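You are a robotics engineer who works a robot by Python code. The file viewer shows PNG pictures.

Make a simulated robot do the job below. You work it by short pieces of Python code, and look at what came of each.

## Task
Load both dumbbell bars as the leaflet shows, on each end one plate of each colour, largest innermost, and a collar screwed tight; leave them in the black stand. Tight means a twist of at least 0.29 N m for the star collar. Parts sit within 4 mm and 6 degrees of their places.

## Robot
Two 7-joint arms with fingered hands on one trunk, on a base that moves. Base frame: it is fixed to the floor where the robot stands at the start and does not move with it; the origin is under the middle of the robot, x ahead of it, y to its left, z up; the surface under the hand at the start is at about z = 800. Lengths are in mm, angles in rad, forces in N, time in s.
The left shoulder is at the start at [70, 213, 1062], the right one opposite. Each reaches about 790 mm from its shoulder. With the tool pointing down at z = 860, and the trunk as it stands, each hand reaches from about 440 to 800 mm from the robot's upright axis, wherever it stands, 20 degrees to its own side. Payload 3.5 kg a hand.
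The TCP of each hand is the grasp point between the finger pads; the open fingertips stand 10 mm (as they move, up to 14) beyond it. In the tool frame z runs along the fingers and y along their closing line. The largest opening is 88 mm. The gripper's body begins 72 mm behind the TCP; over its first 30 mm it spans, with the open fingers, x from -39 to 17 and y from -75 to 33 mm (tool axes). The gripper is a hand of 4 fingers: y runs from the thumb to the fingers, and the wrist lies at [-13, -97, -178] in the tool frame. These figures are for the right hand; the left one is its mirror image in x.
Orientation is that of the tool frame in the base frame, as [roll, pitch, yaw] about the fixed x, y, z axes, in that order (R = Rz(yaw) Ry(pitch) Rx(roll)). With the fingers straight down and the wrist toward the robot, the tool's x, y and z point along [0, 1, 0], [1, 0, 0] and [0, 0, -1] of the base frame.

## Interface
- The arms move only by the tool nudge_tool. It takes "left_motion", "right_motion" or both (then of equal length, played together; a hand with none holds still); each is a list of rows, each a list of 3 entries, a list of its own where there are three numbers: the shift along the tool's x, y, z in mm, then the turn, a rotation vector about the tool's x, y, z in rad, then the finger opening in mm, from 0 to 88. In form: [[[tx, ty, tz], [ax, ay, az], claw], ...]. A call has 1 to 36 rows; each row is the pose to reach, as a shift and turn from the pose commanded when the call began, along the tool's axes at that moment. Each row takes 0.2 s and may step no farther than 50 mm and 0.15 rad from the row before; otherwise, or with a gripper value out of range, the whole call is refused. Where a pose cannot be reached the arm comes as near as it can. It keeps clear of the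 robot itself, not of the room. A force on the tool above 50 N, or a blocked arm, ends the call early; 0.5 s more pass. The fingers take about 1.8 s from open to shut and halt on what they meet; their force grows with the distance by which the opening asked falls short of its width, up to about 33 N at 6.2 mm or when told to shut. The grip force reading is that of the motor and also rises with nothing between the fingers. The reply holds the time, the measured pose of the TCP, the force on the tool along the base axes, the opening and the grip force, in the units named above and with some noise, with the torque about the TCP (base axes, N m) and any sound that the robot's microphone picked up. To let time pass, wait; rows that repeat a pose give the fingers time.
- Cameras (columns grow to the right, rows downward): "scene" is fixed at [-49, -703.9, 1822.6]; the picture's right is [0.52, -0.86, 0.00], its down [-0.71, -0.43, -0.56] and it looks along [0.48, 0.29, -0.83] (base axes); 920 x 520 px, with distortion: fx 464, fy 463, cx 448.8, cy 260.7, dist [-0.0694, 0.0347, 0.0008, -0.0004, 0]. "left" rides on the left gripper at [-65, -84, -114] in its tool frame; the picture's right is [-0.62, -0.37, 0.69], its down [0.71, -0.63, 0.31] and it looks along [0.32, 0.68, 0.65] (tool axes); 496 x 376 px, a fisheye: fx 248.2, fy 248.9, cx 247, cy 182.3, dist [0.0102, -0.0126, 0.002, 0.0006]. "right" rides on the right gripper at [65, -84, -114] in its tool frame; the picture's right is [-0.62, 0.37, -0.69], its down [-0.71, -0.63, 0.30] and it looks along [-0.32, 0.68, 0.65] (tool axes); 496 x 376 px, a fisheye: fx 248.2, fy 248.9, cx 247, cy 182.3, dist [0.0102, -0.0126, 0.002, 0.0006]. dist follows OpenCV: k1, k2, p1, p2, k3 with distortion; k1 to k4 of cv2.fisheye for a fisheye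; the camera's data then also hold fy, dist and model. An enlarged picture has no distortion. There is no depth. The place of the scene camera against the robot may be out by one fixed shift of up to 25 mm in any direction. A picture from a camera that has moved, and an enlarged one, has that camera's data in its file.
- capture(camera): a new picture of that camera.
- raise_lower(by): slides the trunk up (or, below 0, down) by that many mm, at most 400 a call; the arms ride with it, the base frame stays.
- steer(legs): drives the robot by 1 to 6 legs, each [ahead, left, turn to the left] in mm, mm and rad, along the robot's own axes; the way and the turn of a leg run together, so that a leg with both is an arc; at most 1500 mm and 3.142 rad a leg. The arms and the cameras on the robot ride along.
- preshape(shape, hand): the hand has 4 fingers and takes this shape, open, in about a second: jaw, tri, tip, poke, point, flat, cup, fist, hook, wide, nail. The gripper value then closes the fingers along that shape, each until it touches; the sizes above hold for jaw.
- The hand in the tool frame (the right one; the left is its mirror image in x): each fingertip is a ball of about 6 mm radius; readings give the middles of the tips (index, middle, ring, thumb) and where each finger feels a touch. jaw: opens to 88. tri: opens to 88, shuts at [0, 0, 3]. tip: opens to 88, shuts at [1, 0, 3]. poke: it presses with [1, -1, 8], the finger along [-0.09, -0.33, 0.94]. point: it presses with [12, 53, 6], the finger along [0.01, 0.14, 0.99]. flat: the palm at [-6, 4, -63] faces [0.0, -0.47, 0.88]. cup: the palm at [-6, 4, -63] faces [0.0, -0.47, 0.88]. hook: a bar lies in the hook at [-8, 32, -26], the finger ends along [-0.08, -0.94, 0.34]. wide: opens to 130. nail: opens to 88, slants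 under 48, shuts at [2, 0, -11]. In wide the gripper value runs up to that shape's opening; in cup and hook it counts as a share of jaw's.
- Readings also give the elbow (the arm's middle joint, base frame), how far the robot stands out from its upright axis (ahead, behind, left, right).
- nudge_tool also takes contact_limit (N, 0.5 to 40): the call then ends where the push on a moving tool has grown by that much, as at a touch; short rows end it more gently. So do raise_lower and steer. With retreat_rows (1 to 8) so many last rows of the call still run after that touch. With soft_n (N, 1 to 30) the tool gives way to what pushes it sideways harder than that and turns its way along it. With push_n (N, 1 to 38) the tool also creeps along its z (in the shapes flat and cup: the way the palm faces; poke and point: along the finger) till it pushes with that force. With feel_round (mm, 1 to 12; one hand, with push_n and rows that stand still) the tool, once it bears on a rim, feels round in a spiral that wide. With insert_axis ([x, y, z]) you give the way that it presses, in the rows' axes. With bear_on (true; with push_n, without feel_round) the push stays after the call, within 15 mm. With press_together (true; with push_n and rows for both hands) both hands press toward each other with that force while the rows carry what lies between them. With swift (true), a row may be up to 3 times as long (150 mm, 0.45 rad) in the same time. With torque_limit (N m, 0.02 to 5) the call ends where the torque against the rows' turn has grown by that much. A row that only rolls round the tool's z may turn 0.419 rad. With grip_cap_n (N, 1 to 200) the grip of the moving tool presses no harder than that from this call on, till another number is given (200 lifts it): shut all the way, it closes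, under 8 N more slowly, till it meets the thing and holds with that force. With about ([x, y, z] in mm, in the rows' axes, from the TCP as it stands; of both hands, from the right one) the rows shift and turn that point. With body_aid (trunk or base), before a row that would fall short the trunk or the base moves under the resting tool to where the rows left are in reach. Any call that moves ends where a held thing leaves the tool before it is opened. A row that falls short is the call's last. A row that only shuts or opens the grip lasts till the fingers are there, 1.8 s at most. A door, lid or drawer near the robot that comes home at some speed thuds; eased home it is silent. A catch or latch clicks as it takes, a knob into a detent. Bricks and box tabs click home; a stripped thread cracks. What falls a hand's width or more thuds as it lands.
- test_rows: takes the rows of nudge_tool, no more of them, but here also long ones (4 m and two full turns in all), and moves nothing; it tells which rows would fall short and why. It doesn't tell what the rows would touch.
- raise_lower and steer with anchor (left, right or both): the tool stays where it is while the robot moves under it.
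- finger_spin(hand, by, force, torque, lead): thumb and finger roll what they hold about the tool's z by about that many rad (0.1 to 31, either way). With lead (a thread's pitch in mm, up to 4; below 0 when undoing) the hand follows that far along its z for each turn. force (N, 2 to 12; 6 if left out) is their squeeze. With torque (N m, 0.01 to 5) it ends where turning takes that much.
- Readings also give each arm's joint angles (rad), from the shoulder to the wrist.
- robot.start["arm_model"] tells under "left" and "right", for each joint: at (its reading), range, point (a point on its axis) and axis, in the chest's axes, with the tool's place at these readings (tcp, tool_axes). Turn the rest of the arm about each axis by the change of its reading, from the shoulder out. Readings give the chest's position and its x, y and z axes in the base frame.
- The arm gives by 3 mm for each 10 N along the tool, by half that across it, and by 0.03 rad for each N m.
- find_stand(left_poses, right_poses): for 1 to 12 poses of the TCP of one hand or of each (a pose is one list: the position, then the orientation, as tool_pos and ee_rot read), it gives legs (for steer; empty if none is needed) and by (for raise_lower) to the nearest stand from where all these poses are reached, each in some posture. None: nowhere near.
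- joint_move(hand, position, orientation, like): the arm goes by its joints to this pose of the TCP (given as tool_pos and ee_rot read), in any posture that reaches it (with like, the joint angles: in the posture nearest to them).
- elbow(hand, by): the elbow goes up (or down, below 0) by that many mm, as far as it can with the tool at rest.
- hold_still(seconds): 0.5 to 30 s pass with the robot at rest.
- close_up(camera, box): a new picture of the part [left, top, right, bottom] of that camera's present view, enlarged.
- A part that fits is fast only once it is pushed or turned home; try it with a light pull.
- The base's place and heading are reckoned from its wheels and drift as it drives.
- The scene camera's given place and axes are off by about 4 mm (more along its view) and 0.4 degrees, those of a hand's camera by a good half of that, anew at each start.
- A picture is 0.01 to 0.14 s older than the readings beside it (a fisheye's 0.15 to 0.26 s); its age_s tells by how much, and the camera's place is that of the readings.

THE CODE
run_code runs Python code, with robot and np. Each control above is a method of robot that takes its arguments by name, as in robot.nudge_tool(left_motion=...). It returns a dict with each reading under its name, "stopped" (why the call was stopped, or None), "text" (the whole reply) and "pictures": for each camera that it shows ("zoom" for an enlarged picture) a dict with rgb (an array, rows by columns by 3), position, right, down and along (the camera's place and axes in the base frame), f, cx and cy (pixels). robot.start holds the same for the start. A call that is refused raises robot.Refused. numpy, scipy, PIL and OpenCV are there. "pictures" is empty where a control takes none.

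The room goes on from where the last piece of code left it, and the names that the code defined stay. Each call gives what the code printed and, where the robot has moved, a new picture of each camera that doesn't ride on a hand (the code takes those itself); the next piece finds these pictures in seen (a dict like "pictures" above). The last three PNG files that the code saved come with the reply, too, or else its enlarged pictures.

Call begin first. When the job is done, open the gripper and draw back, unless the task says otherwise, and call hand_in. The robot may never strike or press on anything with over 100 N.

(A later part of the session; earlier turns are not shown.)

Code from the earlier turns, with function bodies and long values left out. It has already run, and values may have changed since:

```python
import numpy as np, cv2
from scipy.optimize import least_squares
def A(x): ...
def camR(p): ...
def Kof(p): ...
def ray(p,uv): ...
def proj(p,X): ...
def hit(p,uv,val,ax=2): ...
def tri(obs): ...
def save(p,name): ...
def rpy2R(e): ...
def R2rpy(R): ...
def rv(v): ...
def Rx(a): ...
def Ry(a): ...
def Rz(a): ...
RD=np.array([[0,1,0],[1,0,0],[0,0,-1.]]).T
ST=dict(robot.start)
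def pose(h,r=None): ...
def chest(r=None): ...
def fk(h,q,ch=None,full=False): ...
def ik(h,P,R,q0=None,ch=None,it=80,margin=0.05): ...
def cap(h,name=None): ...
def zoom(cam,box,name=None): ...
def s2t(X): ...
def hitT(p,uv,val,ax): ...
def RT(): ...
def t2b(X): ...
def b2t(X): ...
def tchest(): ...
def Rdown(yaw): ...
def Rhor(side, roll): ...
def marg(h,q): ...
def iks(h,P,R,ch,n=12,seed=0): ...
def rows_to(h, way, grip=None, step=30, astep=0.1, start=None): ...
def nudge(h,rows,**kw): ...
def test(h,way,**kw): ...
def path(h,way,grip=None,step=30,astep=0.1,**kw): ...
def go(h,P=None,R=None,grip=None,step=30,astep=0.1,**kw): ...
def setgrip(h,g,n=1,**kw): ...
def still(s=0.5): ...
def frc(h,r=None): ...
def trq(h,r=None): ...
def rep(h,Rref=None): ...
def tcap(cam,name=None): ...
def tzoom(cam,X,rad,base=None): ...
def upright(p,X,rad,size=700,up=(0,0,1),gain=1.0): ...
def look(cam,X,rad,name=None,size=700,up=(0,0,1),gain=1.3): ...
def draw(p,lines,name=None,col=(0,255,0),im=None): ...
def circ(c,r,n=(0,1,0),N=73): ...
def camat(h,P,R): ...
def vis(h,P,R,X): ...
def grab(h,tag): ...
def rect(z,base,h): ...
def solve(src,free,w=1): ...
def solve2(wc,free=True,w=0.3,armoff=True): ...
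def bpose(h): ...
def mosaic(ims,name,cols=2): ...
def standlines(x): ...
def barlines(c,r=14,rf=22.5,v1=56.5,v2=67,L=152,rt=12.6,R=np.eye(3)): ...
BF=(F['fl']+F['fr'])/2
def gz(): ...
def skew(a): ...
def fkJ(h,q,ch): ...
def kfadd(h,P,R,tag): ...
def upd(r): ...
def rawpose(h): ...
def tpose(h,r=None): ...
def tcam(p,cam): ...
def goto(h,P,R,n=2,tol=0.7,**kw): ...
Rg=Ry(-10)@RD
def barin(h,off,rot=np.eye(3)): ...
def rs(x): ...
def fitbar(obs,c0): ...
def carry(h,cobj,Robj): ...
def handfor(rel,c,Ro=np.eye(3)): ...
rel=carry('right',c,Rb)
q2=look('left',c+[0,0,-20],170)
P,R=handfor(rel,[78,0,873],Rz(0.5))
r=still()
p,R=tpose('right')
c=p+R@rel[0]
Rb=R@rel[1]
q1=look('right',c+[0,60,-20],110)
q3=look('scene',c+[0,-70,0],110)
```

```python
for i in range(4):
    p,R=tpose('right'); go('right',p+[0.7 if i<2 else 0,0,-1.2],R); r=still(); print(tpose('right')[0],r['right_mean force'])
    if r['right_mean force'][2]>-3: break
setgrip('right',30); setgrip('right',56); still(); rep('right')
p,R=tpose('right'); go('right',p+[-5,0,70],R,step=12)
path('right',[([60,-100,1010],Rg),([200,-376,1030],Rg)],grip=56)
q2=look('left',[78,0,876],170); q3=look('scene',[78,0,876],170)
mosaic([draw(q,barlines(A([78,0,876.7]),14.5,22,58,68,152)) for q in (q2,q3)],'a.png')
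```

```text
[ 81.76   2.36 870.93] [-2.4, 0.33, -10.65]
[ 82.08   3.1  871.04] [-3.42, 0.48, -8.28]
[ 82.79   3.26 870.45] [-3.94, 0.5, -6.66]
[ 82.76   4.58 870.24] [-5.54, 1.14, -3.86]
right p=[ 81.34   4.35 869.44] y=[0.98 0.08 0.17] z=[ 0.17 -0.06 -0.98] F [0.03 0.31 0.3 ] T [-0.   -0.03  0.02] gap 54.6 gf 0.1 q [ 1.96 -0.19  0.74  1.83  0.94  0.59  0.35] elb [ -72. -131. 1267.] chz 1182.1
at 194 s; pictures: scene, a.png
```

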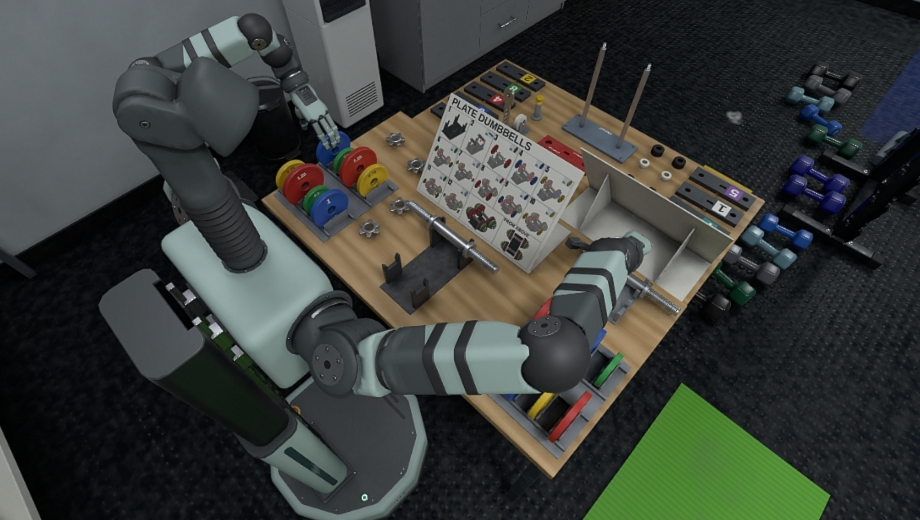

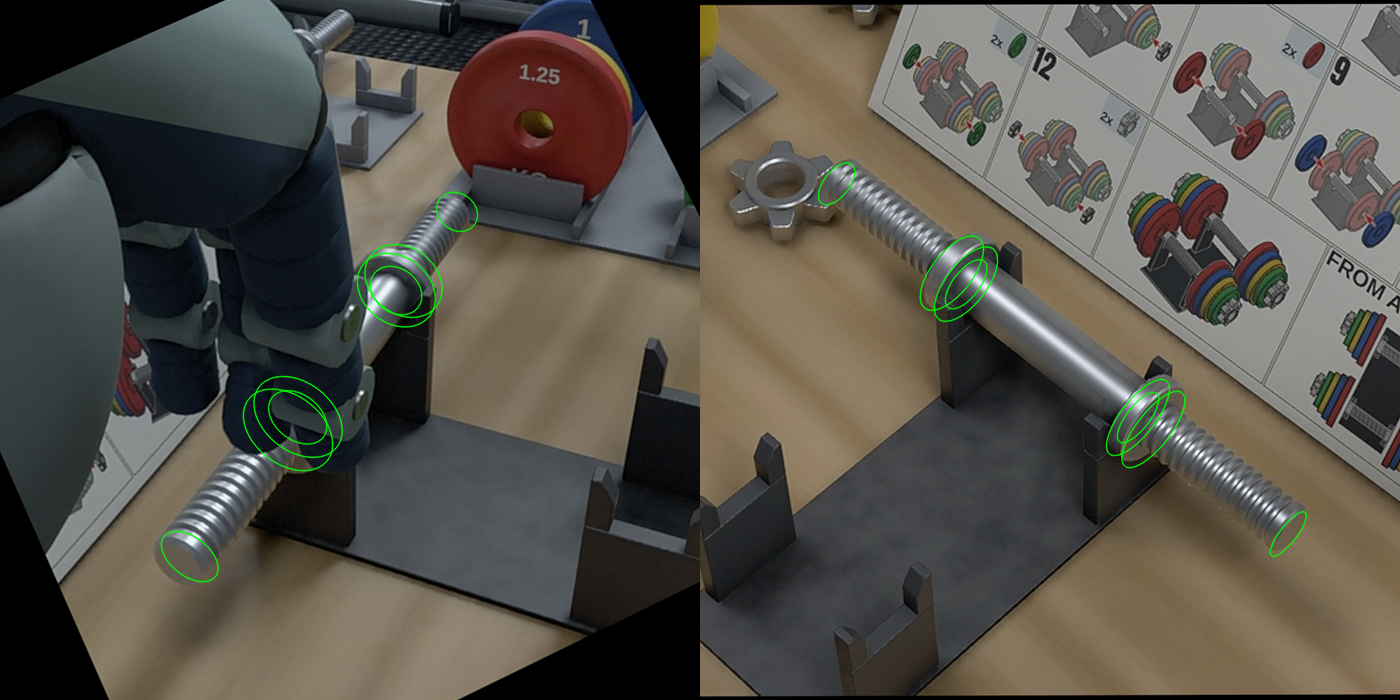

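```python
Rg2=Ry(-15)@RD
w=[(BF+[0,1.5,0]-Rg2[:,2]*130,Rg2),(BF+[0,1.5,0]+Rg2[:,2]*4,Rg2)]
print(test('right',w)['text'])
for tl in (0,10,20):
    R=Ry(tl)@RD
    print(tl,test('right',[([78,-340,1010],Rg2),([-20,-150,1010],R),([-78,2,960],R),([-78,2,870],R)],step=40)['text'])
    for ch in (1180,1270):
        s=iks('right',[-78,2,930],R,(A([-412,4,ch]),np.eye(3))); print(ch,s[0] if s else None, marg('right',s[0]) if s else None)
```

```text
right hand would fall short: row 9 (row 9: the arm is stretched; short by 5.0 mm and 0.0 rad; the last pose is in reach with the trunk moved by -50.0 mm; with body_aid the robot looks for a place from which the rows are in reach)
right fingertips at the last pose, as now bent (base frame): [[717.0, -766.0, 834.0], [714.0, -780.0, 833.0], [710.0, -793.0, 837.0], [651.0, -755.0, 816.0]]
0 right hand would fall short: row 10, 11, 12, 13, 14 (row 10: joint 4 at its end (1 is at the shoulder); short by 25.0 mm and 0.017 rad; another posture of the arm reaches the last pose; with body_aid the robot looks for a place from which the rows are in reach)
right fingertips at the last pose, as now bent (base frame): [[414.0, -305.0, 866.0], [411.0, -320.0, 865.0], [408.0, -333.0, 869.0], [346.0, -295.0, 866.0]]
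1180 [ 2.1  -0.21  1.18  2.37  1.39  0.34  0.99] 0.07838142304028528
1270 [ 0.43  0.36  1.96  2.25  0.26  1.84 -1.68] 0.16340714707152015
10 every row is in reach
right fingertips at the last pose, as now bent (base frame): [[413.0, -305.0, 860.0], [410.0, -320.0, 859.0], [408.0, -333.0, 863.0], [346.0, -295.0, 872.0]]
1180 [ 2.01 -0.02  1.25  2.28  1.35  0.23  0.71] 0.11886605195256172
1270 [ 1.69 -0.06  1.11  2.14  1.39  0.53  0.66] 0.07629647351904856
20 every row is in reach
right fingertips at the last pose, as now bent (base frame): [[411.0, -305.0, 854.0], [408.0, -319.0, 853.0], [406.0, -332.0, 857.0], [347.0, -295.0, 878.0]]
1180 [1.86 0.11 1.38 2.17 1.41 0.11 0.47] 0.053399902395683485
1270 [1.61 0.08 1.24 2.04 1.37 0.39 0.39] 0.09581934328009001
at 194 s; pictures: scene
```

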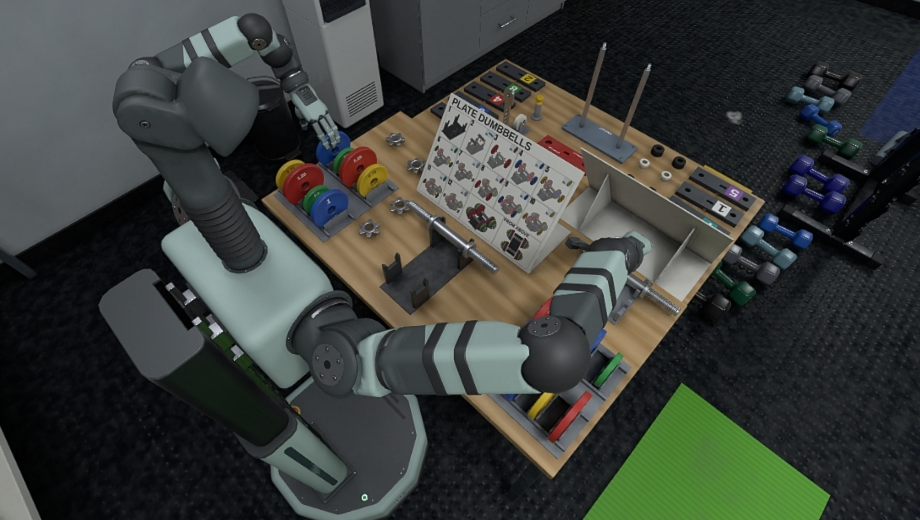

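```python
go('left',[-40,330,1130],Rdown(-90))
upd(robot.raise_lower(by=-60)); upd(robot.elbow(hand='right',by=60)); rep('right')
goto('right',BF+[0,1.5,0]-Rg2[:,2]*110,Rg2); rep('right',Rg2)
goto('right',BF+[0,1.5,0]-Rg2[:,2]*50,Rg2,step=15); rep('right',Rg2)
r=go('right',BF+[0,1.5,0]+Rg2[:,2]*4,Rg2,step=10,contact_limit=8); still(); rep('right',Rg2)
q=look('right',BF,90,'a.png')
```

```text
right p=[ 200.48 -375.59  969.74] y=[ 0.99 -0.01  0.17] z=[ 0.17  0.   -0.99] F [0.4 0.5 0. ] T [ 0.    0.   -0.01] gap 54.6 gf 0.1 q [ 2.48  0.56 -0.05  1.58  0.   -0.06 -0.55] elb [-168. -365. 1299.] chz 1120.5
right p=[ 292.64 -377.8   937.39] rerr(deg)=[ 0.26 -0.26  0.42] F [-0.36  0.22  0.5 ] T [ 0.01 -0.01  0.01] gap 54.6 gf 0.0 q [ 2.09  0.5   0.1   1.12 -0.09 -0.11 -0.5 ] elb [-107. -344. 1226.] chz 1121.1
right p=[ 308.07 -377.18  881.15] rerr(deg)=[-0.1   0.15 -0.22] F [-0.34  0.13 -0.3 ] T [-0.01 -0.    0.  ] gap 54.6 gf 0.1 q [ 1.89  0.47  0.15  0.94 -0.12 -0.1  -0.46] elb [ -86. -338. 1177.] chz 1121.1
right p=[ 323.01 -376.07  829.76] rerr(deg)=[ 0.   -0.06  0.1 ] F [-0.53  0.49 -0.2 ] T [-0.01  0.02  0.  ] gap 54.6 gf 0.1 q [ 1.64  0.44  0.21  0.66 -0.17 -0.15 -0.43] elb [ -75. -326. 1113.] chz 1121.1
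at 207 s; pictures: scene, a.png
```

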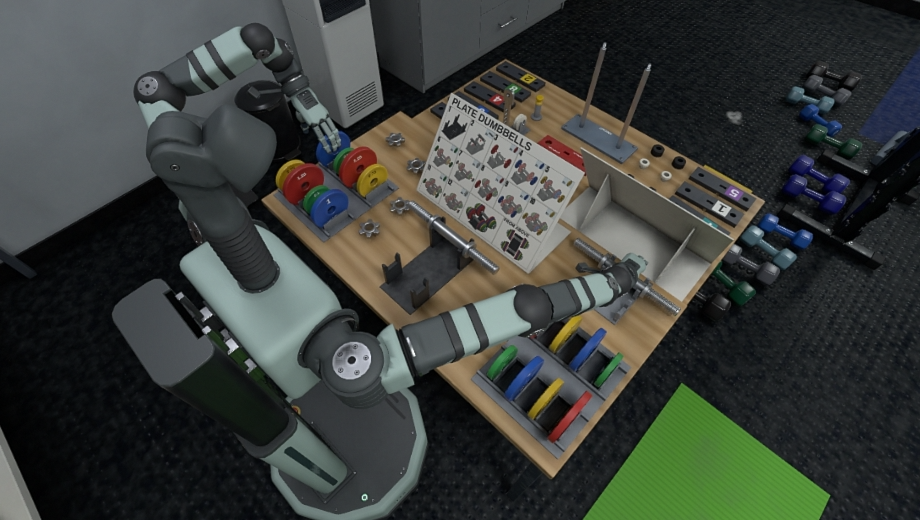

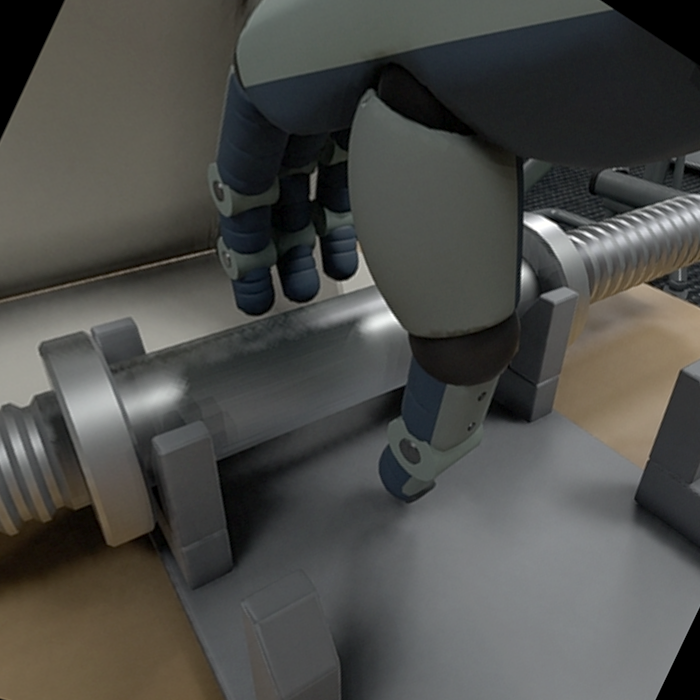

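```python
p,R=tpose('right'); go('right',p+[0,-1.5,-1],R)
r=setgrip('right',0); still(); rep('right',Rg2); print(ST['right_touch'],ST['right_fingertips'])
p,R=tpose('right')
r=go('right',p+[0,0,40],R,step=8); r=still(); rep('right',Rg2); print(r['right_mean force'],ST['right_touch'])
assert r['right_mean force'][2]<-11
path('right',[([280,-378,960],Rg2),([200,-378,1000],Rg2)],step=20)
upd(robot.raise_lower(by=90)); go('left',[-60,330,1080],Rdown(-90))
Rg3=Ry(10)@RD
w=[([78,-340,1030],Rg2),([-20,-150,1010],Rg3),([-76,2,970],Rg3),([-76,2,925],Rg3)]
t=test('right',w,step=25)['text']; print(t); assert t.startswith('every')
path('right',w,step=25); still(); rep('right',Rg3); print(ST['right_touch'])
p,R=tpose('right'); c=p+R@[-2,-2,-8]
q1=look('right',c+[0,70,-20],120); q2=look('left',c+[0,0,-20],170); q3=look('scene',c,170)
mosaic([q1,q2,q3],'a.png')
```

```text
right p=[ 322.26 -378.7   822.25] rerr(deg)=[ 0.29 -0.01  0.25] F [ 0.32  0.38 -7.5 ] T [ 0.01 -0.03 -0.02] gap 11.4 gf 33.2 q [ 1.62  0.44  0.22  0.65 -0.18 -0.15 -0.43] elb [ -76. -327. 1107.] chz 1122.1
[[6.7, 11.9, -6.6], [-8.3, 8.0, -4.8], [-23.0, 9.2, -7.2], [0.9, -9.8, -9.8]] [[6.7, 7.7, 1.4], [-8.8, 5.7, 0.6], [-23.2, 9.7, -2.4], [1.0, -8.1, -0.3]]
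right p=[ 323.32 -375.91  869.18] rerr(deg)=[ 0.27 -0.19  0.26] F [  0.56  -0.18 -14.6 ] T [-0.02 -0.03  0.01] gap 10.6 gf 32.9 q [ 1.79  0.45  0.17  0.8  -0.15 -0.15 -0.44] elb [ -78. -330. 1151.] chz 1122.1
[-0.34, 0.07, -13.53] [[6.3, 11.7, -7.7], [-9.2, 7.4, -5.3], [-23.6, 9.3, -7.7], [0.8, -9.8, -10.4]]
every row is in reach
right fingertips at the last pose, as now bent (base frame): [[393.0, -298.0, 920.0], [386.0, -311.0, 921.0], [387.0, -324.0, 923.0], [378.0, -298.0, 923.0]]
right p=[-73.54   4.57 922.35] rerr(deg)=[-0.13 -0.37 -0.25] F [  0.84  -0.52 -13.5 ] T [0.02 0.1  0.03] gap 7.4 gf 32.4 q [ 2.25 -0.28  0.88  2.25  0.85  0.28  0.8 ] elb [-119. -103. 1372.] chz 1214.2
[[8.3, 16.1, -12.8], [-8.5, 15.1, -12.2], [-23.4, 10.5, -9.9], [0.6, -9.2, -11.1]]
at 225 s; pictures: scene, a.png
```

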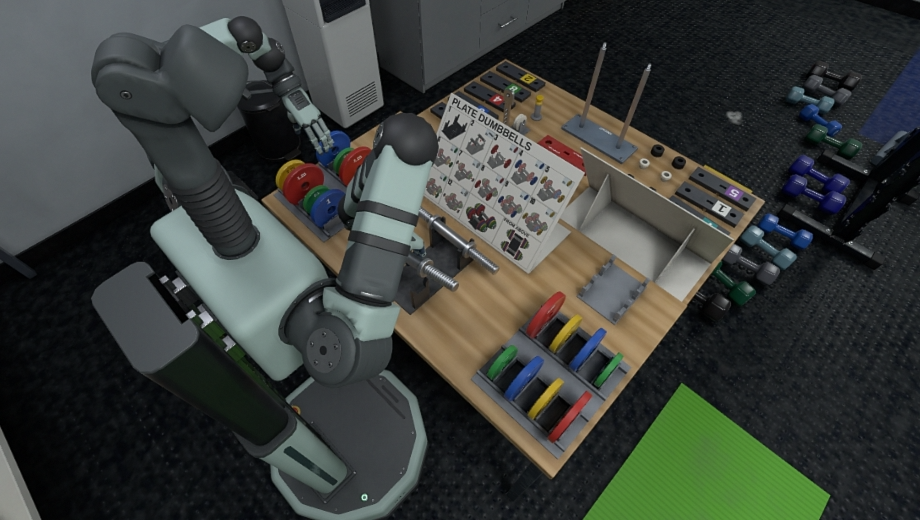

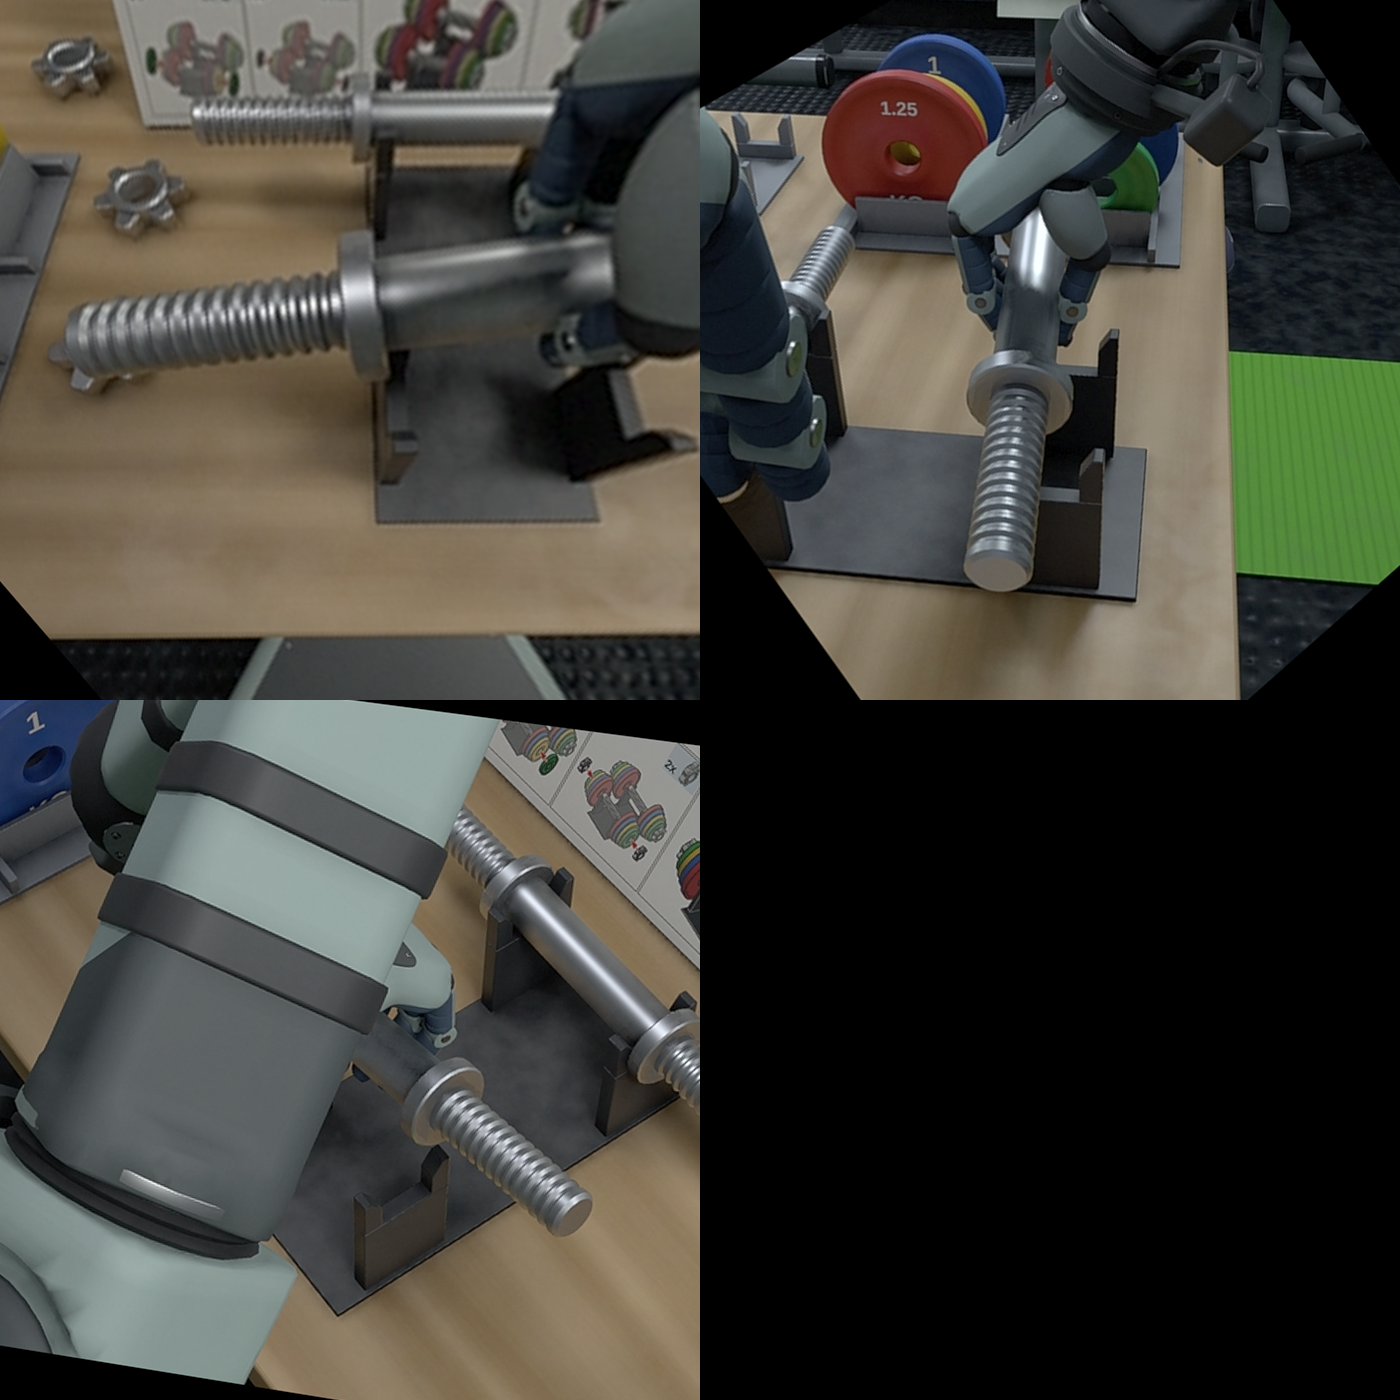

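```python
c,Rb=fitbar([(q2,[298,571],152),(q2,[320,399],68),(q3,[573,517],-152),(q3,[444,402],-63),(q1,[364,305],63),(q1,[80,341],149)],c)
rel=carry('right',c,Rb); print(rel[0])
P,R=handfor(rel,[-79.5,0,914]); t=test('right',[(P,R),(P-[0,0,40],R)],step=8,astep=0.04)['text']; print(t)
goto('right',P,R,step=8,astep=0.04); still(); rep('right',R)
p,R=tpose('right'); c=p+R@rel[0]; Rb=R@rel[1]; print(c)
q1=look('right',c+[0,60,-20],110); q2=look('left',c+[0,0,-20],150); q3=look('scene',c+[0,-70,0],110)
mosaic([draw(q,barlines(c,14.5,22,58,68,152,R=Rb)) for q in (q1,q2,q3)],'a.png')
```

```text
bar [-65.8    7.58 939.85   3.66  -6.15] res [ 1.14 -2.46 -0.34  2.01 -0.28 -0.17 -0.51 -0.82 -1.93  0.27  1.98 -0.87]
[  3.     4.58 -18.57]
every row is in reach
right fingertips at the last pose, as now bent (base frame): [[378.0, -299.0, 854.0], [370.0, -312.0, 854.0], [370.0, -327.0, 854.0], [365.0, -300.0, 857.0]]
right p=[-86.87   0.04 897.68] rerr(deg)=[ 0.01  0.03 -0.23] F [ -0.4  -0.5 -14.2] T [ 0.03  0.11 -0.02] gap 7.3 gf 32.6 q [ 2.1  -0.23  0.86  2.3   0.92  0.47  0.91] elb [ -94. -118. 1341.] chz 1214.1
[-79.04   0.63 915.37]
at 228 s; pictures: scene, a.png
```

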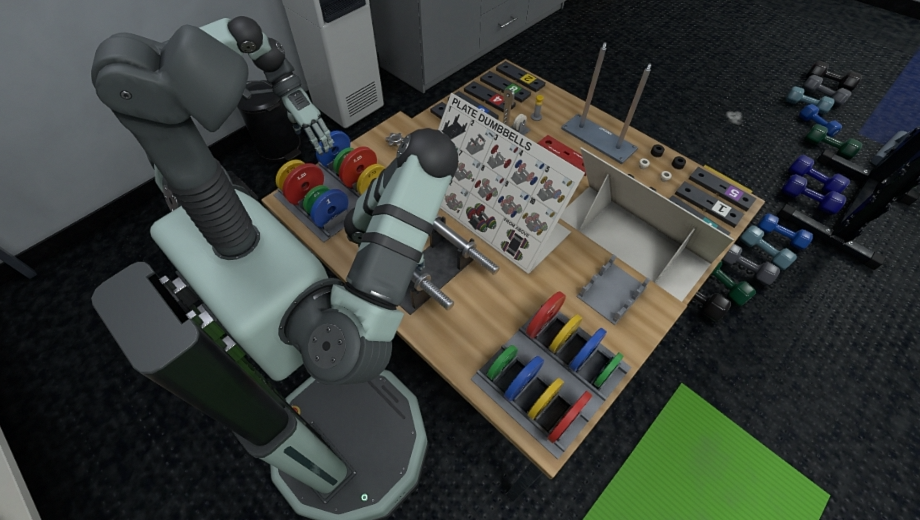

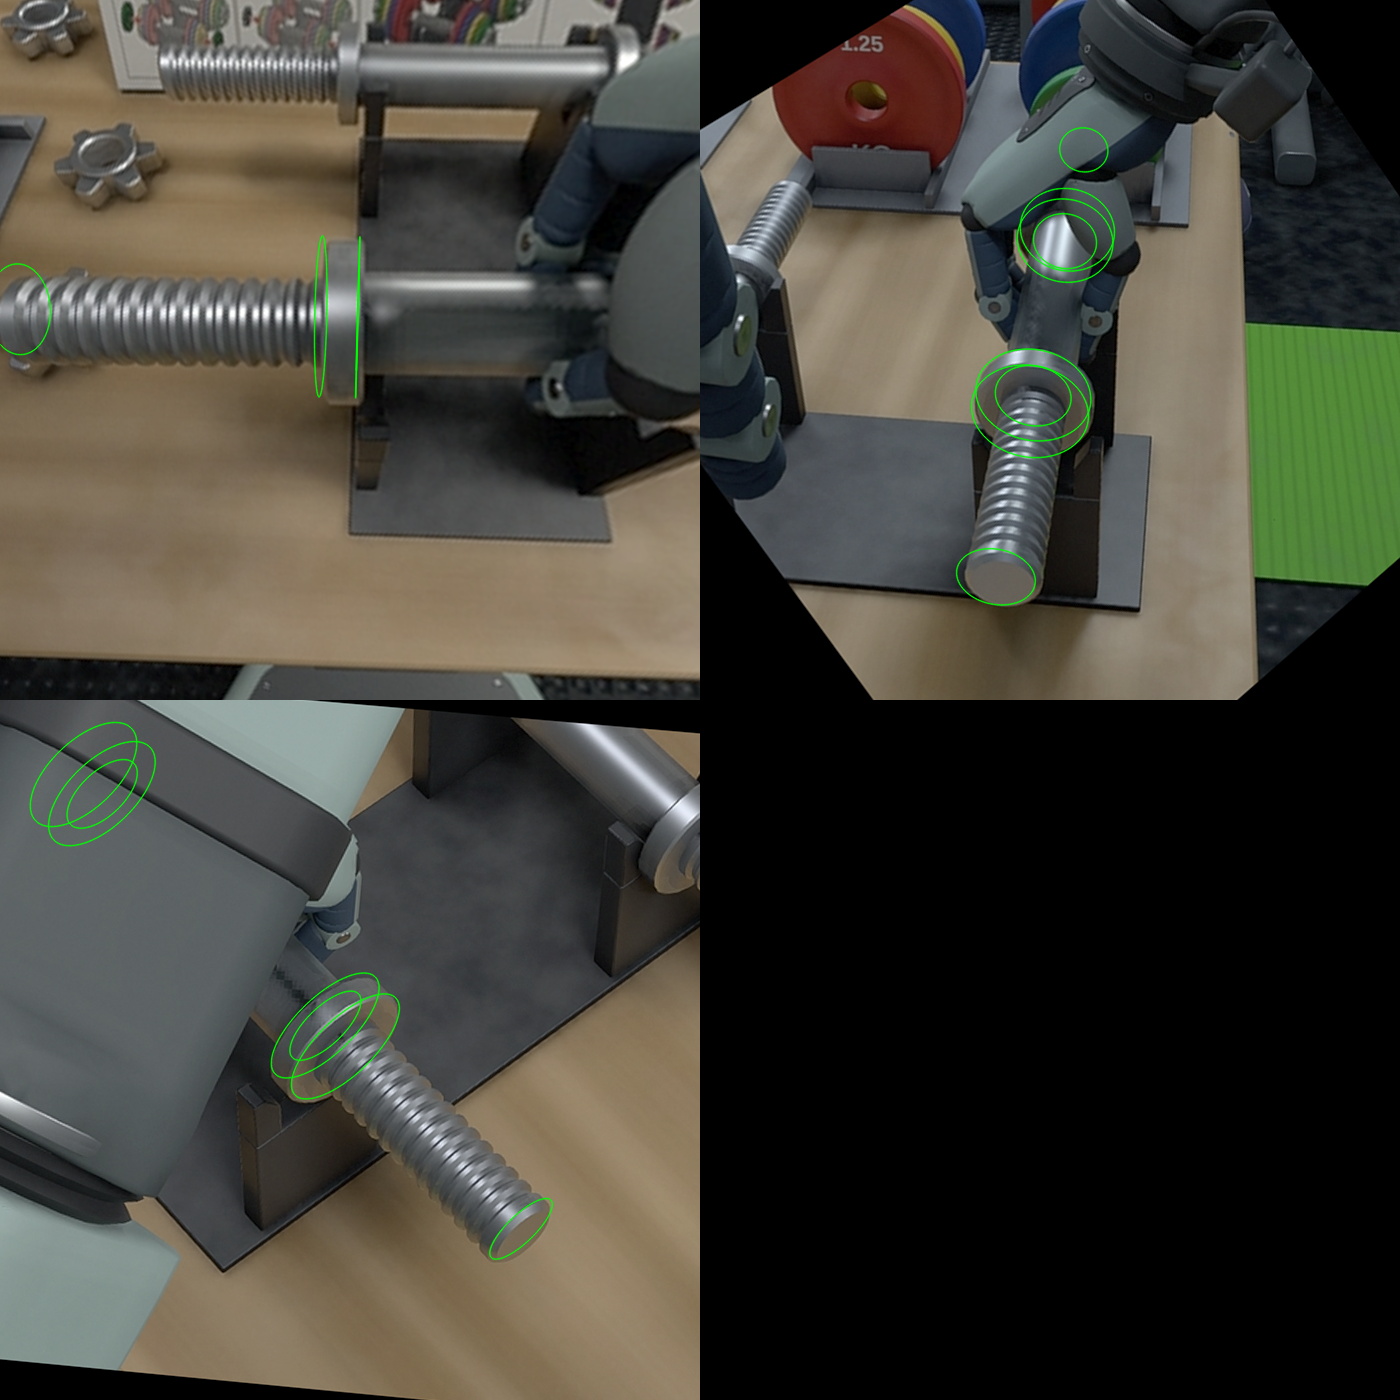

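```python
P,R=handfor(rel,[-78.5,0.8,873],Rz(-0.5))
r=go('right',P+[0,0,30],R,step=6)
r=go('right',P,R,step=4,contact_limit=8); r=still(); rep('right',R)
p,R=tpose('right'); c=p+R@rel[0]; Rb=R@rel[1]; print(c,r['right_mean force'])
q1=look('right',c+[0,60,-20],110); q3=look('scene',c+[0,-70,0],110)
mosaic([draw(q,barlines(c,14.5,22,58,68,152,R=Rb)) for q in (q1,q3)],'a.png')
```

```text
STOPPED right stopped in row 8 (right hand): the force on the tool changed by as much as was asked; the commanded pose now lies on the row's line, as far along as the tool got
right p=[-87.48   0.01 865.35] rerr(deg)=[ 0.6  -0.26 -0.15] F [ -0.67  -1.08 -13.1 ] T [0.21 0.06 0.12] gap 8.1 gf 33.1 q [ 1.93 -0.23  0.81  2.23  0.98  0.57  0.89] elb [ -77. -119. 1299.] chz 1216.6
[-79.74   0.35 883.09] [-0.67, -0.58, -12.16]
at 232 s; pictures: scene, a.png
```

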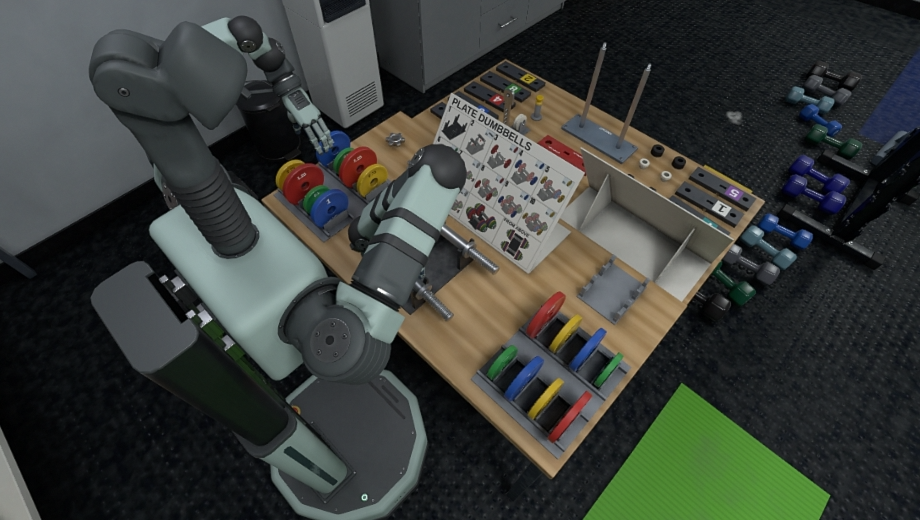

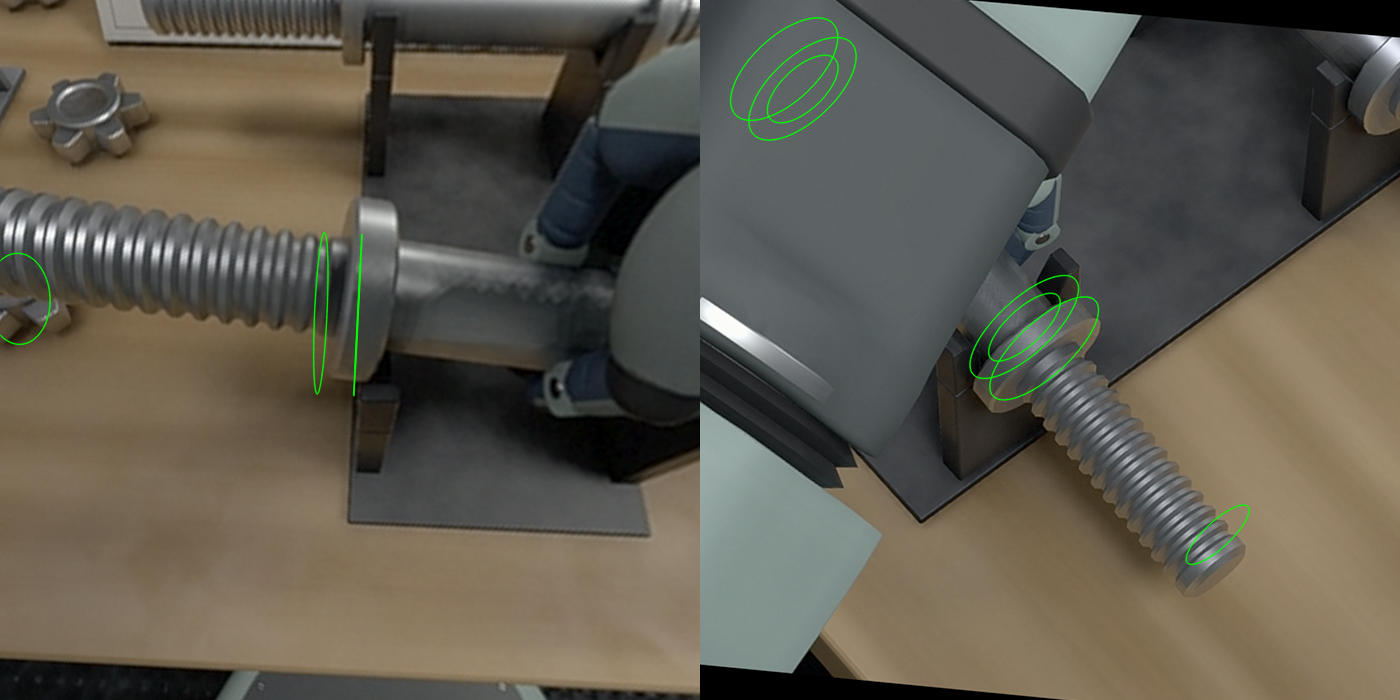

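```python
p,R=tpose('right'); go('right',p+[0,3,32],R,step=6); r=still(); rep('right',R); print(ST['right_touch'])
p,R=tpose('right'); c=p+R@rel[0]; Rb=R@rel[1]; print(c)
q1=look('right',c+[0,70,-20],120); q2=look('left',c+[0,0,-20],150); q3=look('scene',c+[0,-70,0],110)
mosaic([q1,q2,q3],'a.png')
```

```text
right p=[-86.42   3.57 896.67] rerr(deg)=[-0.75  0.29 -0.43] F [  0.26  -0.25 -13.4 ] T [0.06 0.06 0.02] gap 7.9 gf 32.7 q [ 2.03 -0.21  0.9   2.28  1.    0.47  0.92] elb [ -84. -123. 1329.] chz 1216.6
[[7.8, 15.2, -16.6], [-10.4, 13.6, -13.6], [-23.1, 14.6, -15.4], [1.0, -10.5, -18.4]]
[-78.59   4.08 914.37]
at 234 s; pictures: scene, a.png
```

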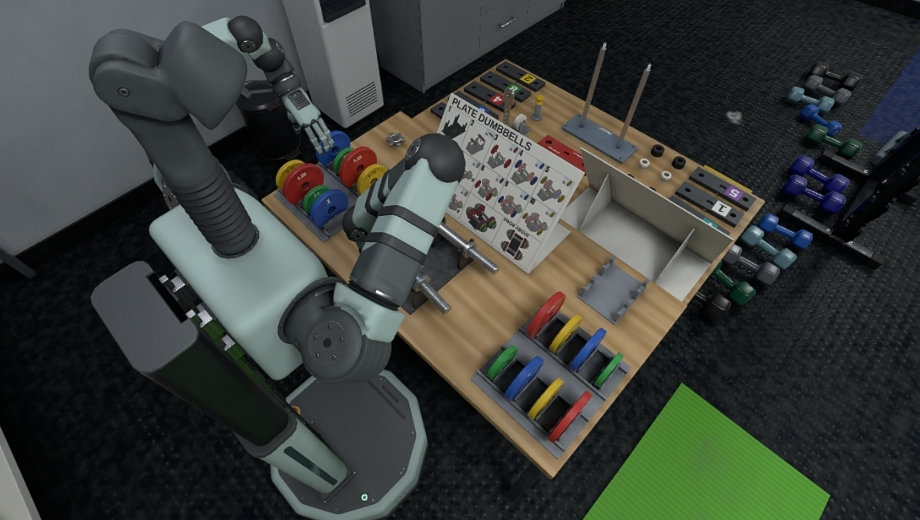

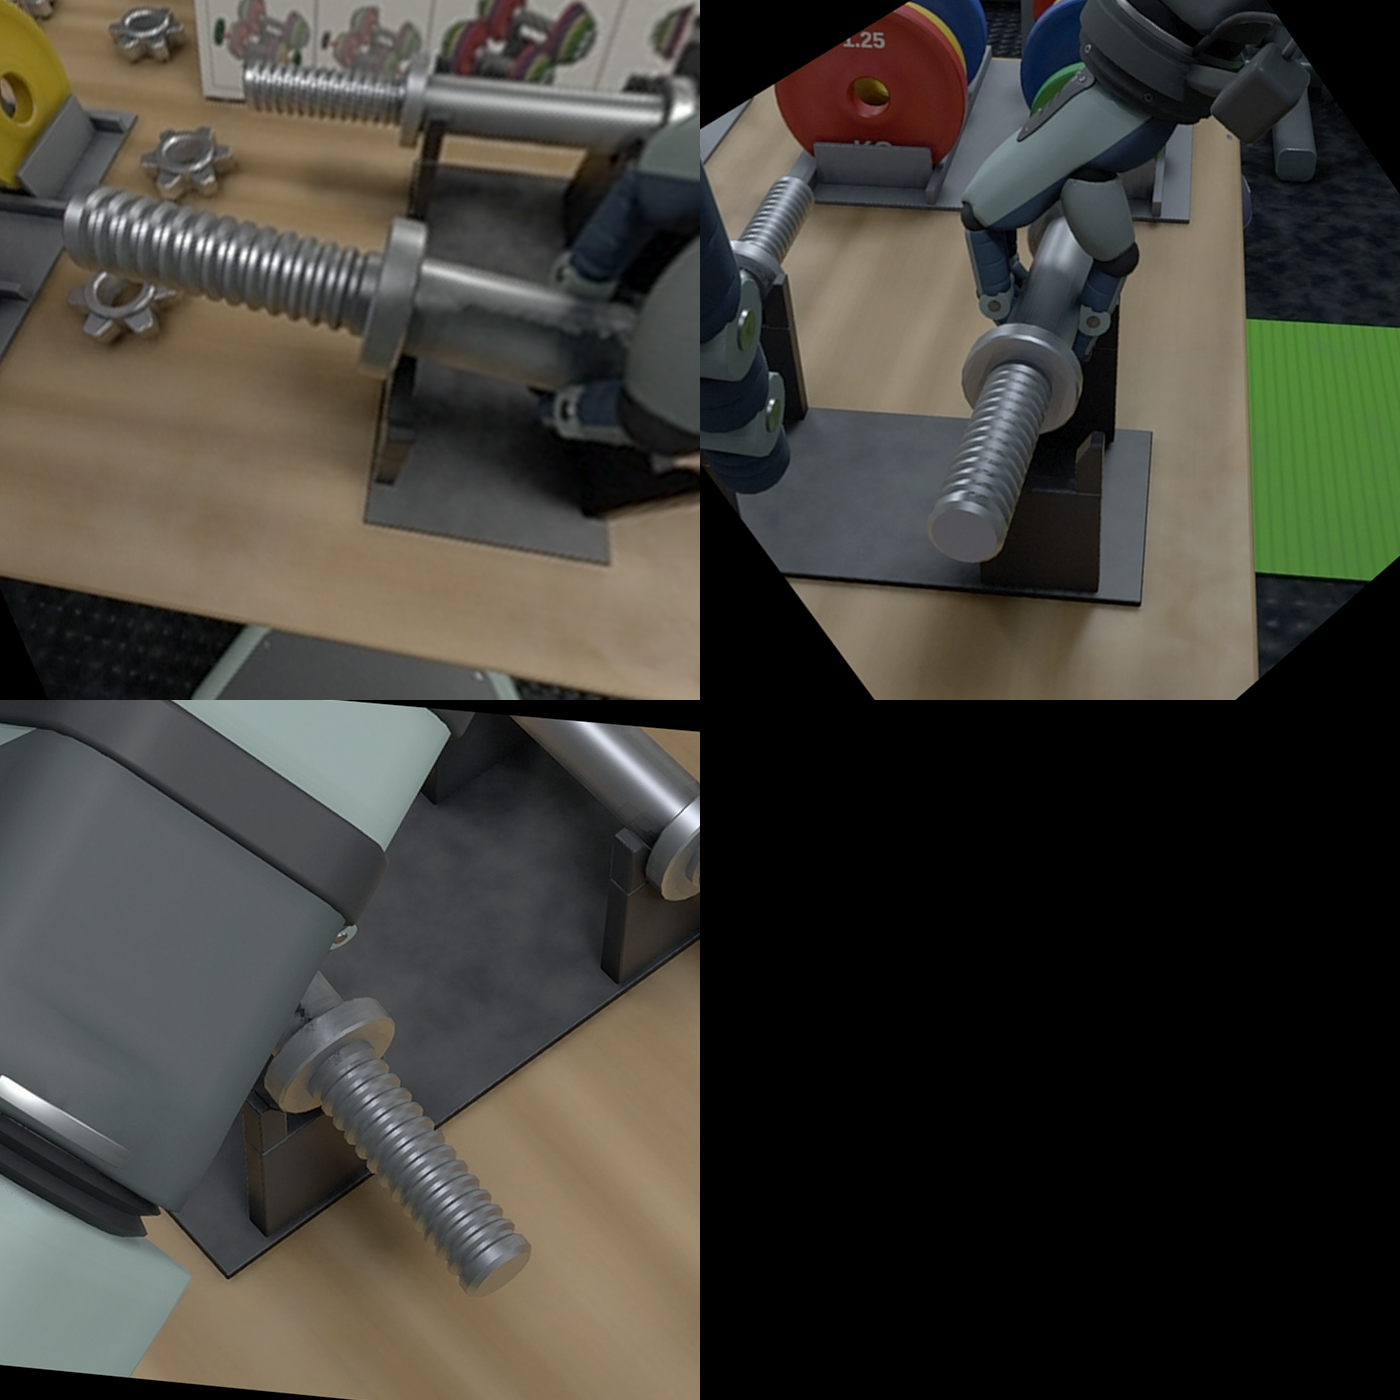

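```python
c,Rb=fitbar([(q2,[266,535],152),(q2,[321,384],68),(q3,[499,570],-152),(q3,[335,362],-68),(q1,[394,298],63)],c)
rel=carry('right',c,Rb); print(rel[0])
P,R=handfor(rel,[-79,1,916]); t=test('right',[(P,R),(P-[0,0,40],R)],step=8,astep=0.04)['text']; print(t)
goto('right',P,R,step=8,astep=0.04); still(); rep('right',R)
p,R=tpose('right'); c=p+R@rel[0]; Rb=R@rel[1]; print(c)
q1=look('right',c+[0,60,-25],60,up=(1,0,0)); q2=look('left',c+[0,0,-20],150); q3=look('scene',c+[0,-70,0],110); print(q1['position'])
def standl():
    Ls=[A([[-124.3,-57,4.2],[124.3,-57,4.2],[124.3,57,4.2],[-124.3,57,4.2],[-124.3,-57,4.2]])]
    for u in (-79.5,78):
        for v in (-55,55):
            Ls.append(A([[u-25.5,v,4],[u-25.5,v,88],[u-20,v,88],[u-15.5,v,78],[u-15.5,v,62.3],[u+15.5,v,62.3],[u+15.5,v,78],[u+20,v,88],[u+25.5,v,88],[u+25.5,v,4]]))
    return [L+[0,0,800] for L in Ls]
mosaic([draw(q,standl(),col=(255,0,0),im=draw(q,barlines(c,14.5,22,58,68,152,R=Rb))) for q in (q1,q2,q3)]+[q1],'a.png')
```

```text
bar [-80.13  -0.66 919.78  -4.51   3.09] res [-0.38 -0.75 -0.01  0.3  -0.83 -1.28  0.97  0.72 -0.18  1.07]
[ -1.26   2.47 -24.14]
every row is in reach
right fingertips at the last pose, as now bent (base frame): [[378.0, -295.0, 853.0], [373.0, -308.0, 852.0], [373.0, -322.0, 854.0], [369.0, -297.0, 855.0]]
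right p=[-85.53   4.27 893.5 ] rerr(deg)=[ 0.01  0.1  -0.02] F [ -0.49  -0.53 -14.1 ] T [ 0.02  0.09 -0.02] gap 7.9 gf 33.1 q [ 2.03 -0.22  0.9   2.25  0.99  0.44  0.81] elb [ -86. -119. 1329.] chz 1216.6
[-78.88   1.83 916.74]
[-147.73   66.59 1025.12]
at 236 s; pictures: scene, a.png
```

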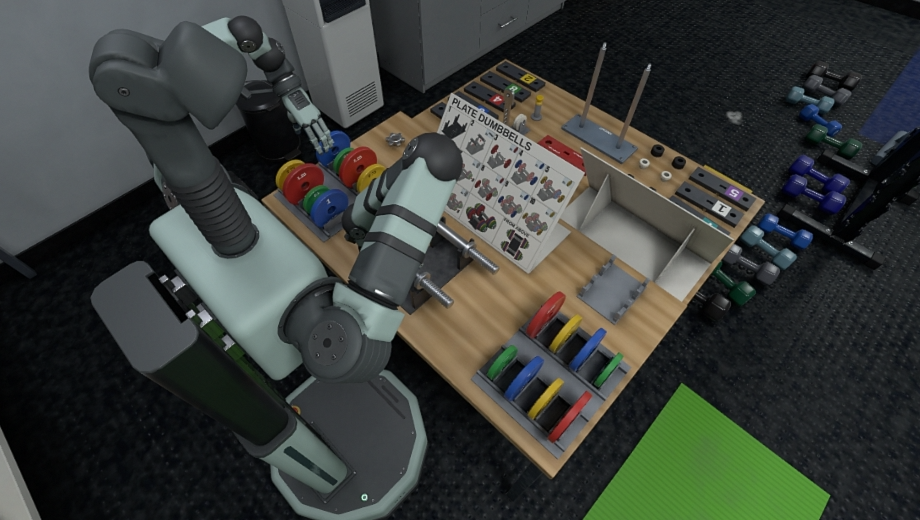

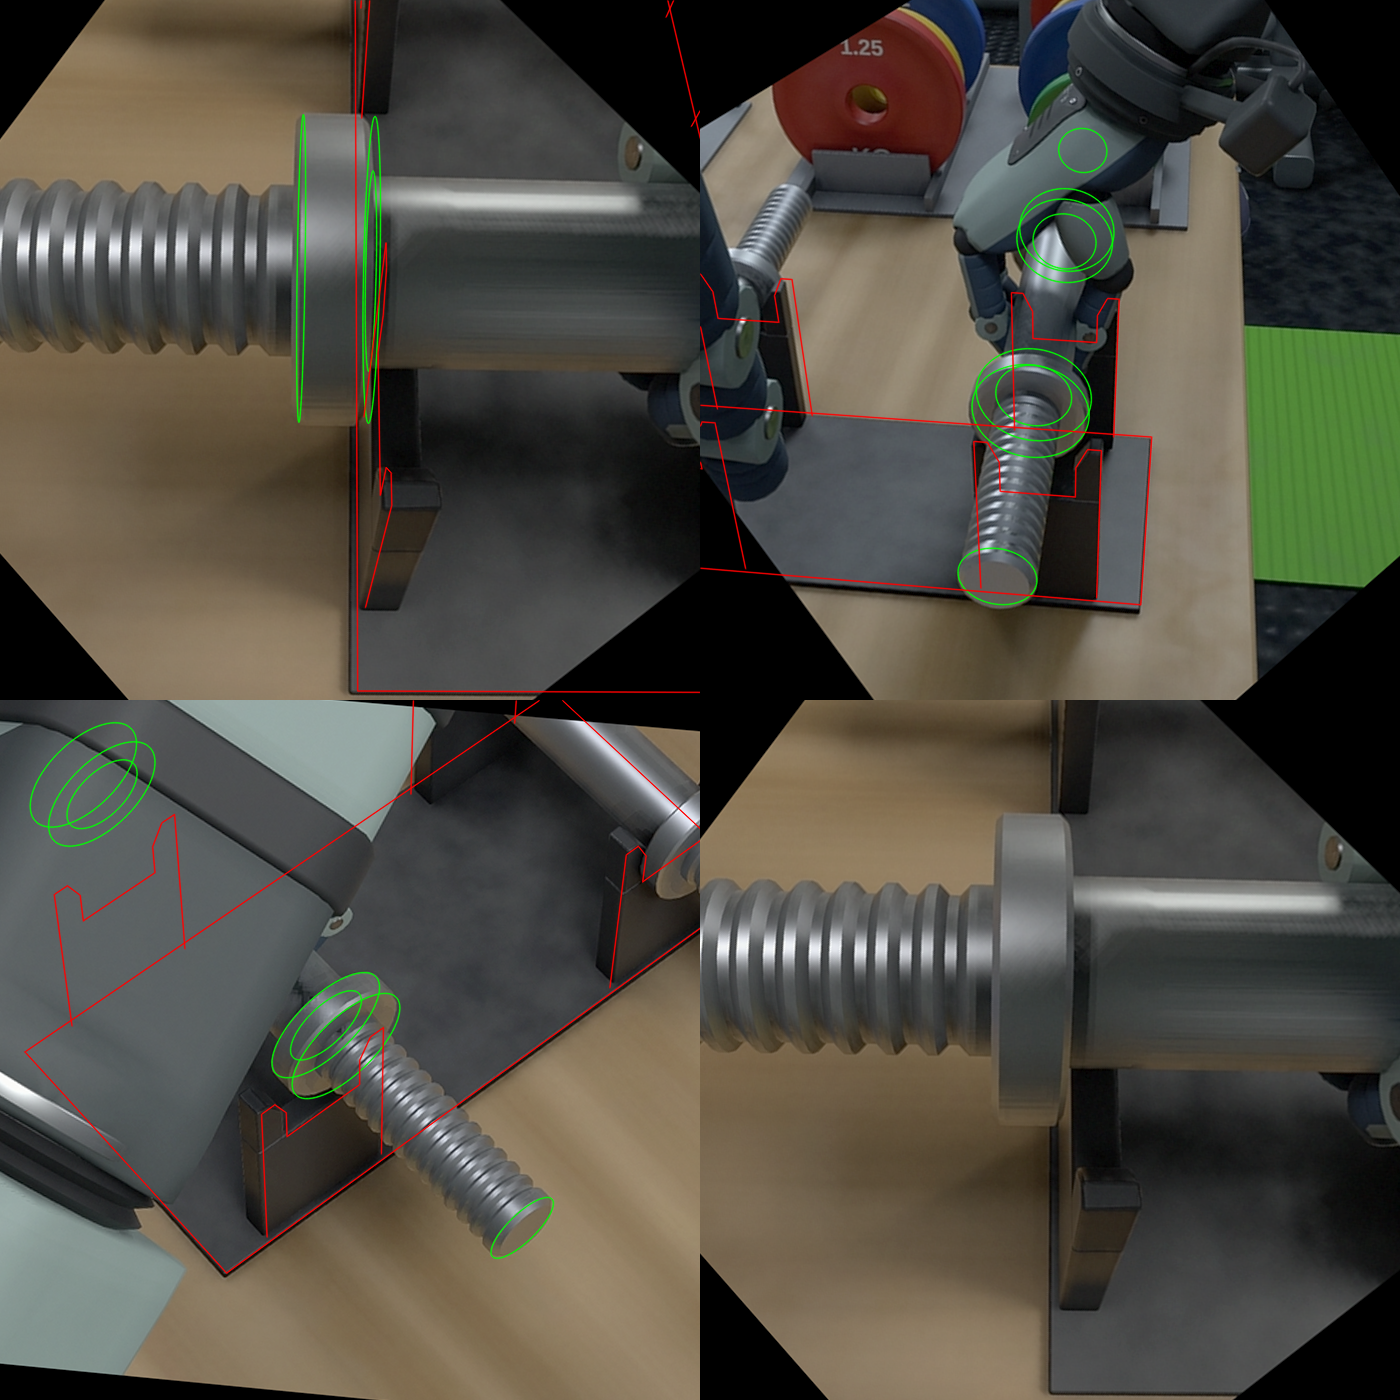

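```python
P,R=handfor(rel,[-79.3,0.3,901]); goto('right',P,R,step=4,tol=0.5); still(); rep('right',R)
p,R=tpose('right'); c=p+R@rel[0]; Rb=R@rel[1]; print(c)
q1=look('right',c+[0,58,-10],45,up=(1,0,0)); q2=look('left',c+[0,50,0],60); q3=look('scene',c+[0,-60,0],60); print(q1['position'])
mosaic([draw(q,standl(),col=(255,0,0),im=draw(q,barlines(c,14.5,22,58,68,152,R=Rb))) for q in (q1,q2,q3)]+[q1],'a.png')
```

```text
right p=[-85.92   2.71 878.35] rerr(deg)=[-0.05  0.24 -0.02] F [ -0.24   0.15 -13.3 ] T [ 0.01  0.08 -0.01] gap 8.7 gf 32.8 q [ 1.99 -0.24  0.85  2.23  0.98  0.48  0.8 ] elb [ -82. -113. 1313.] chz 1216.6
[-79.21   0.29 901.58]
[-147.76   65.23 1009.84]
at 239 s; pictures: scene, a.png
```

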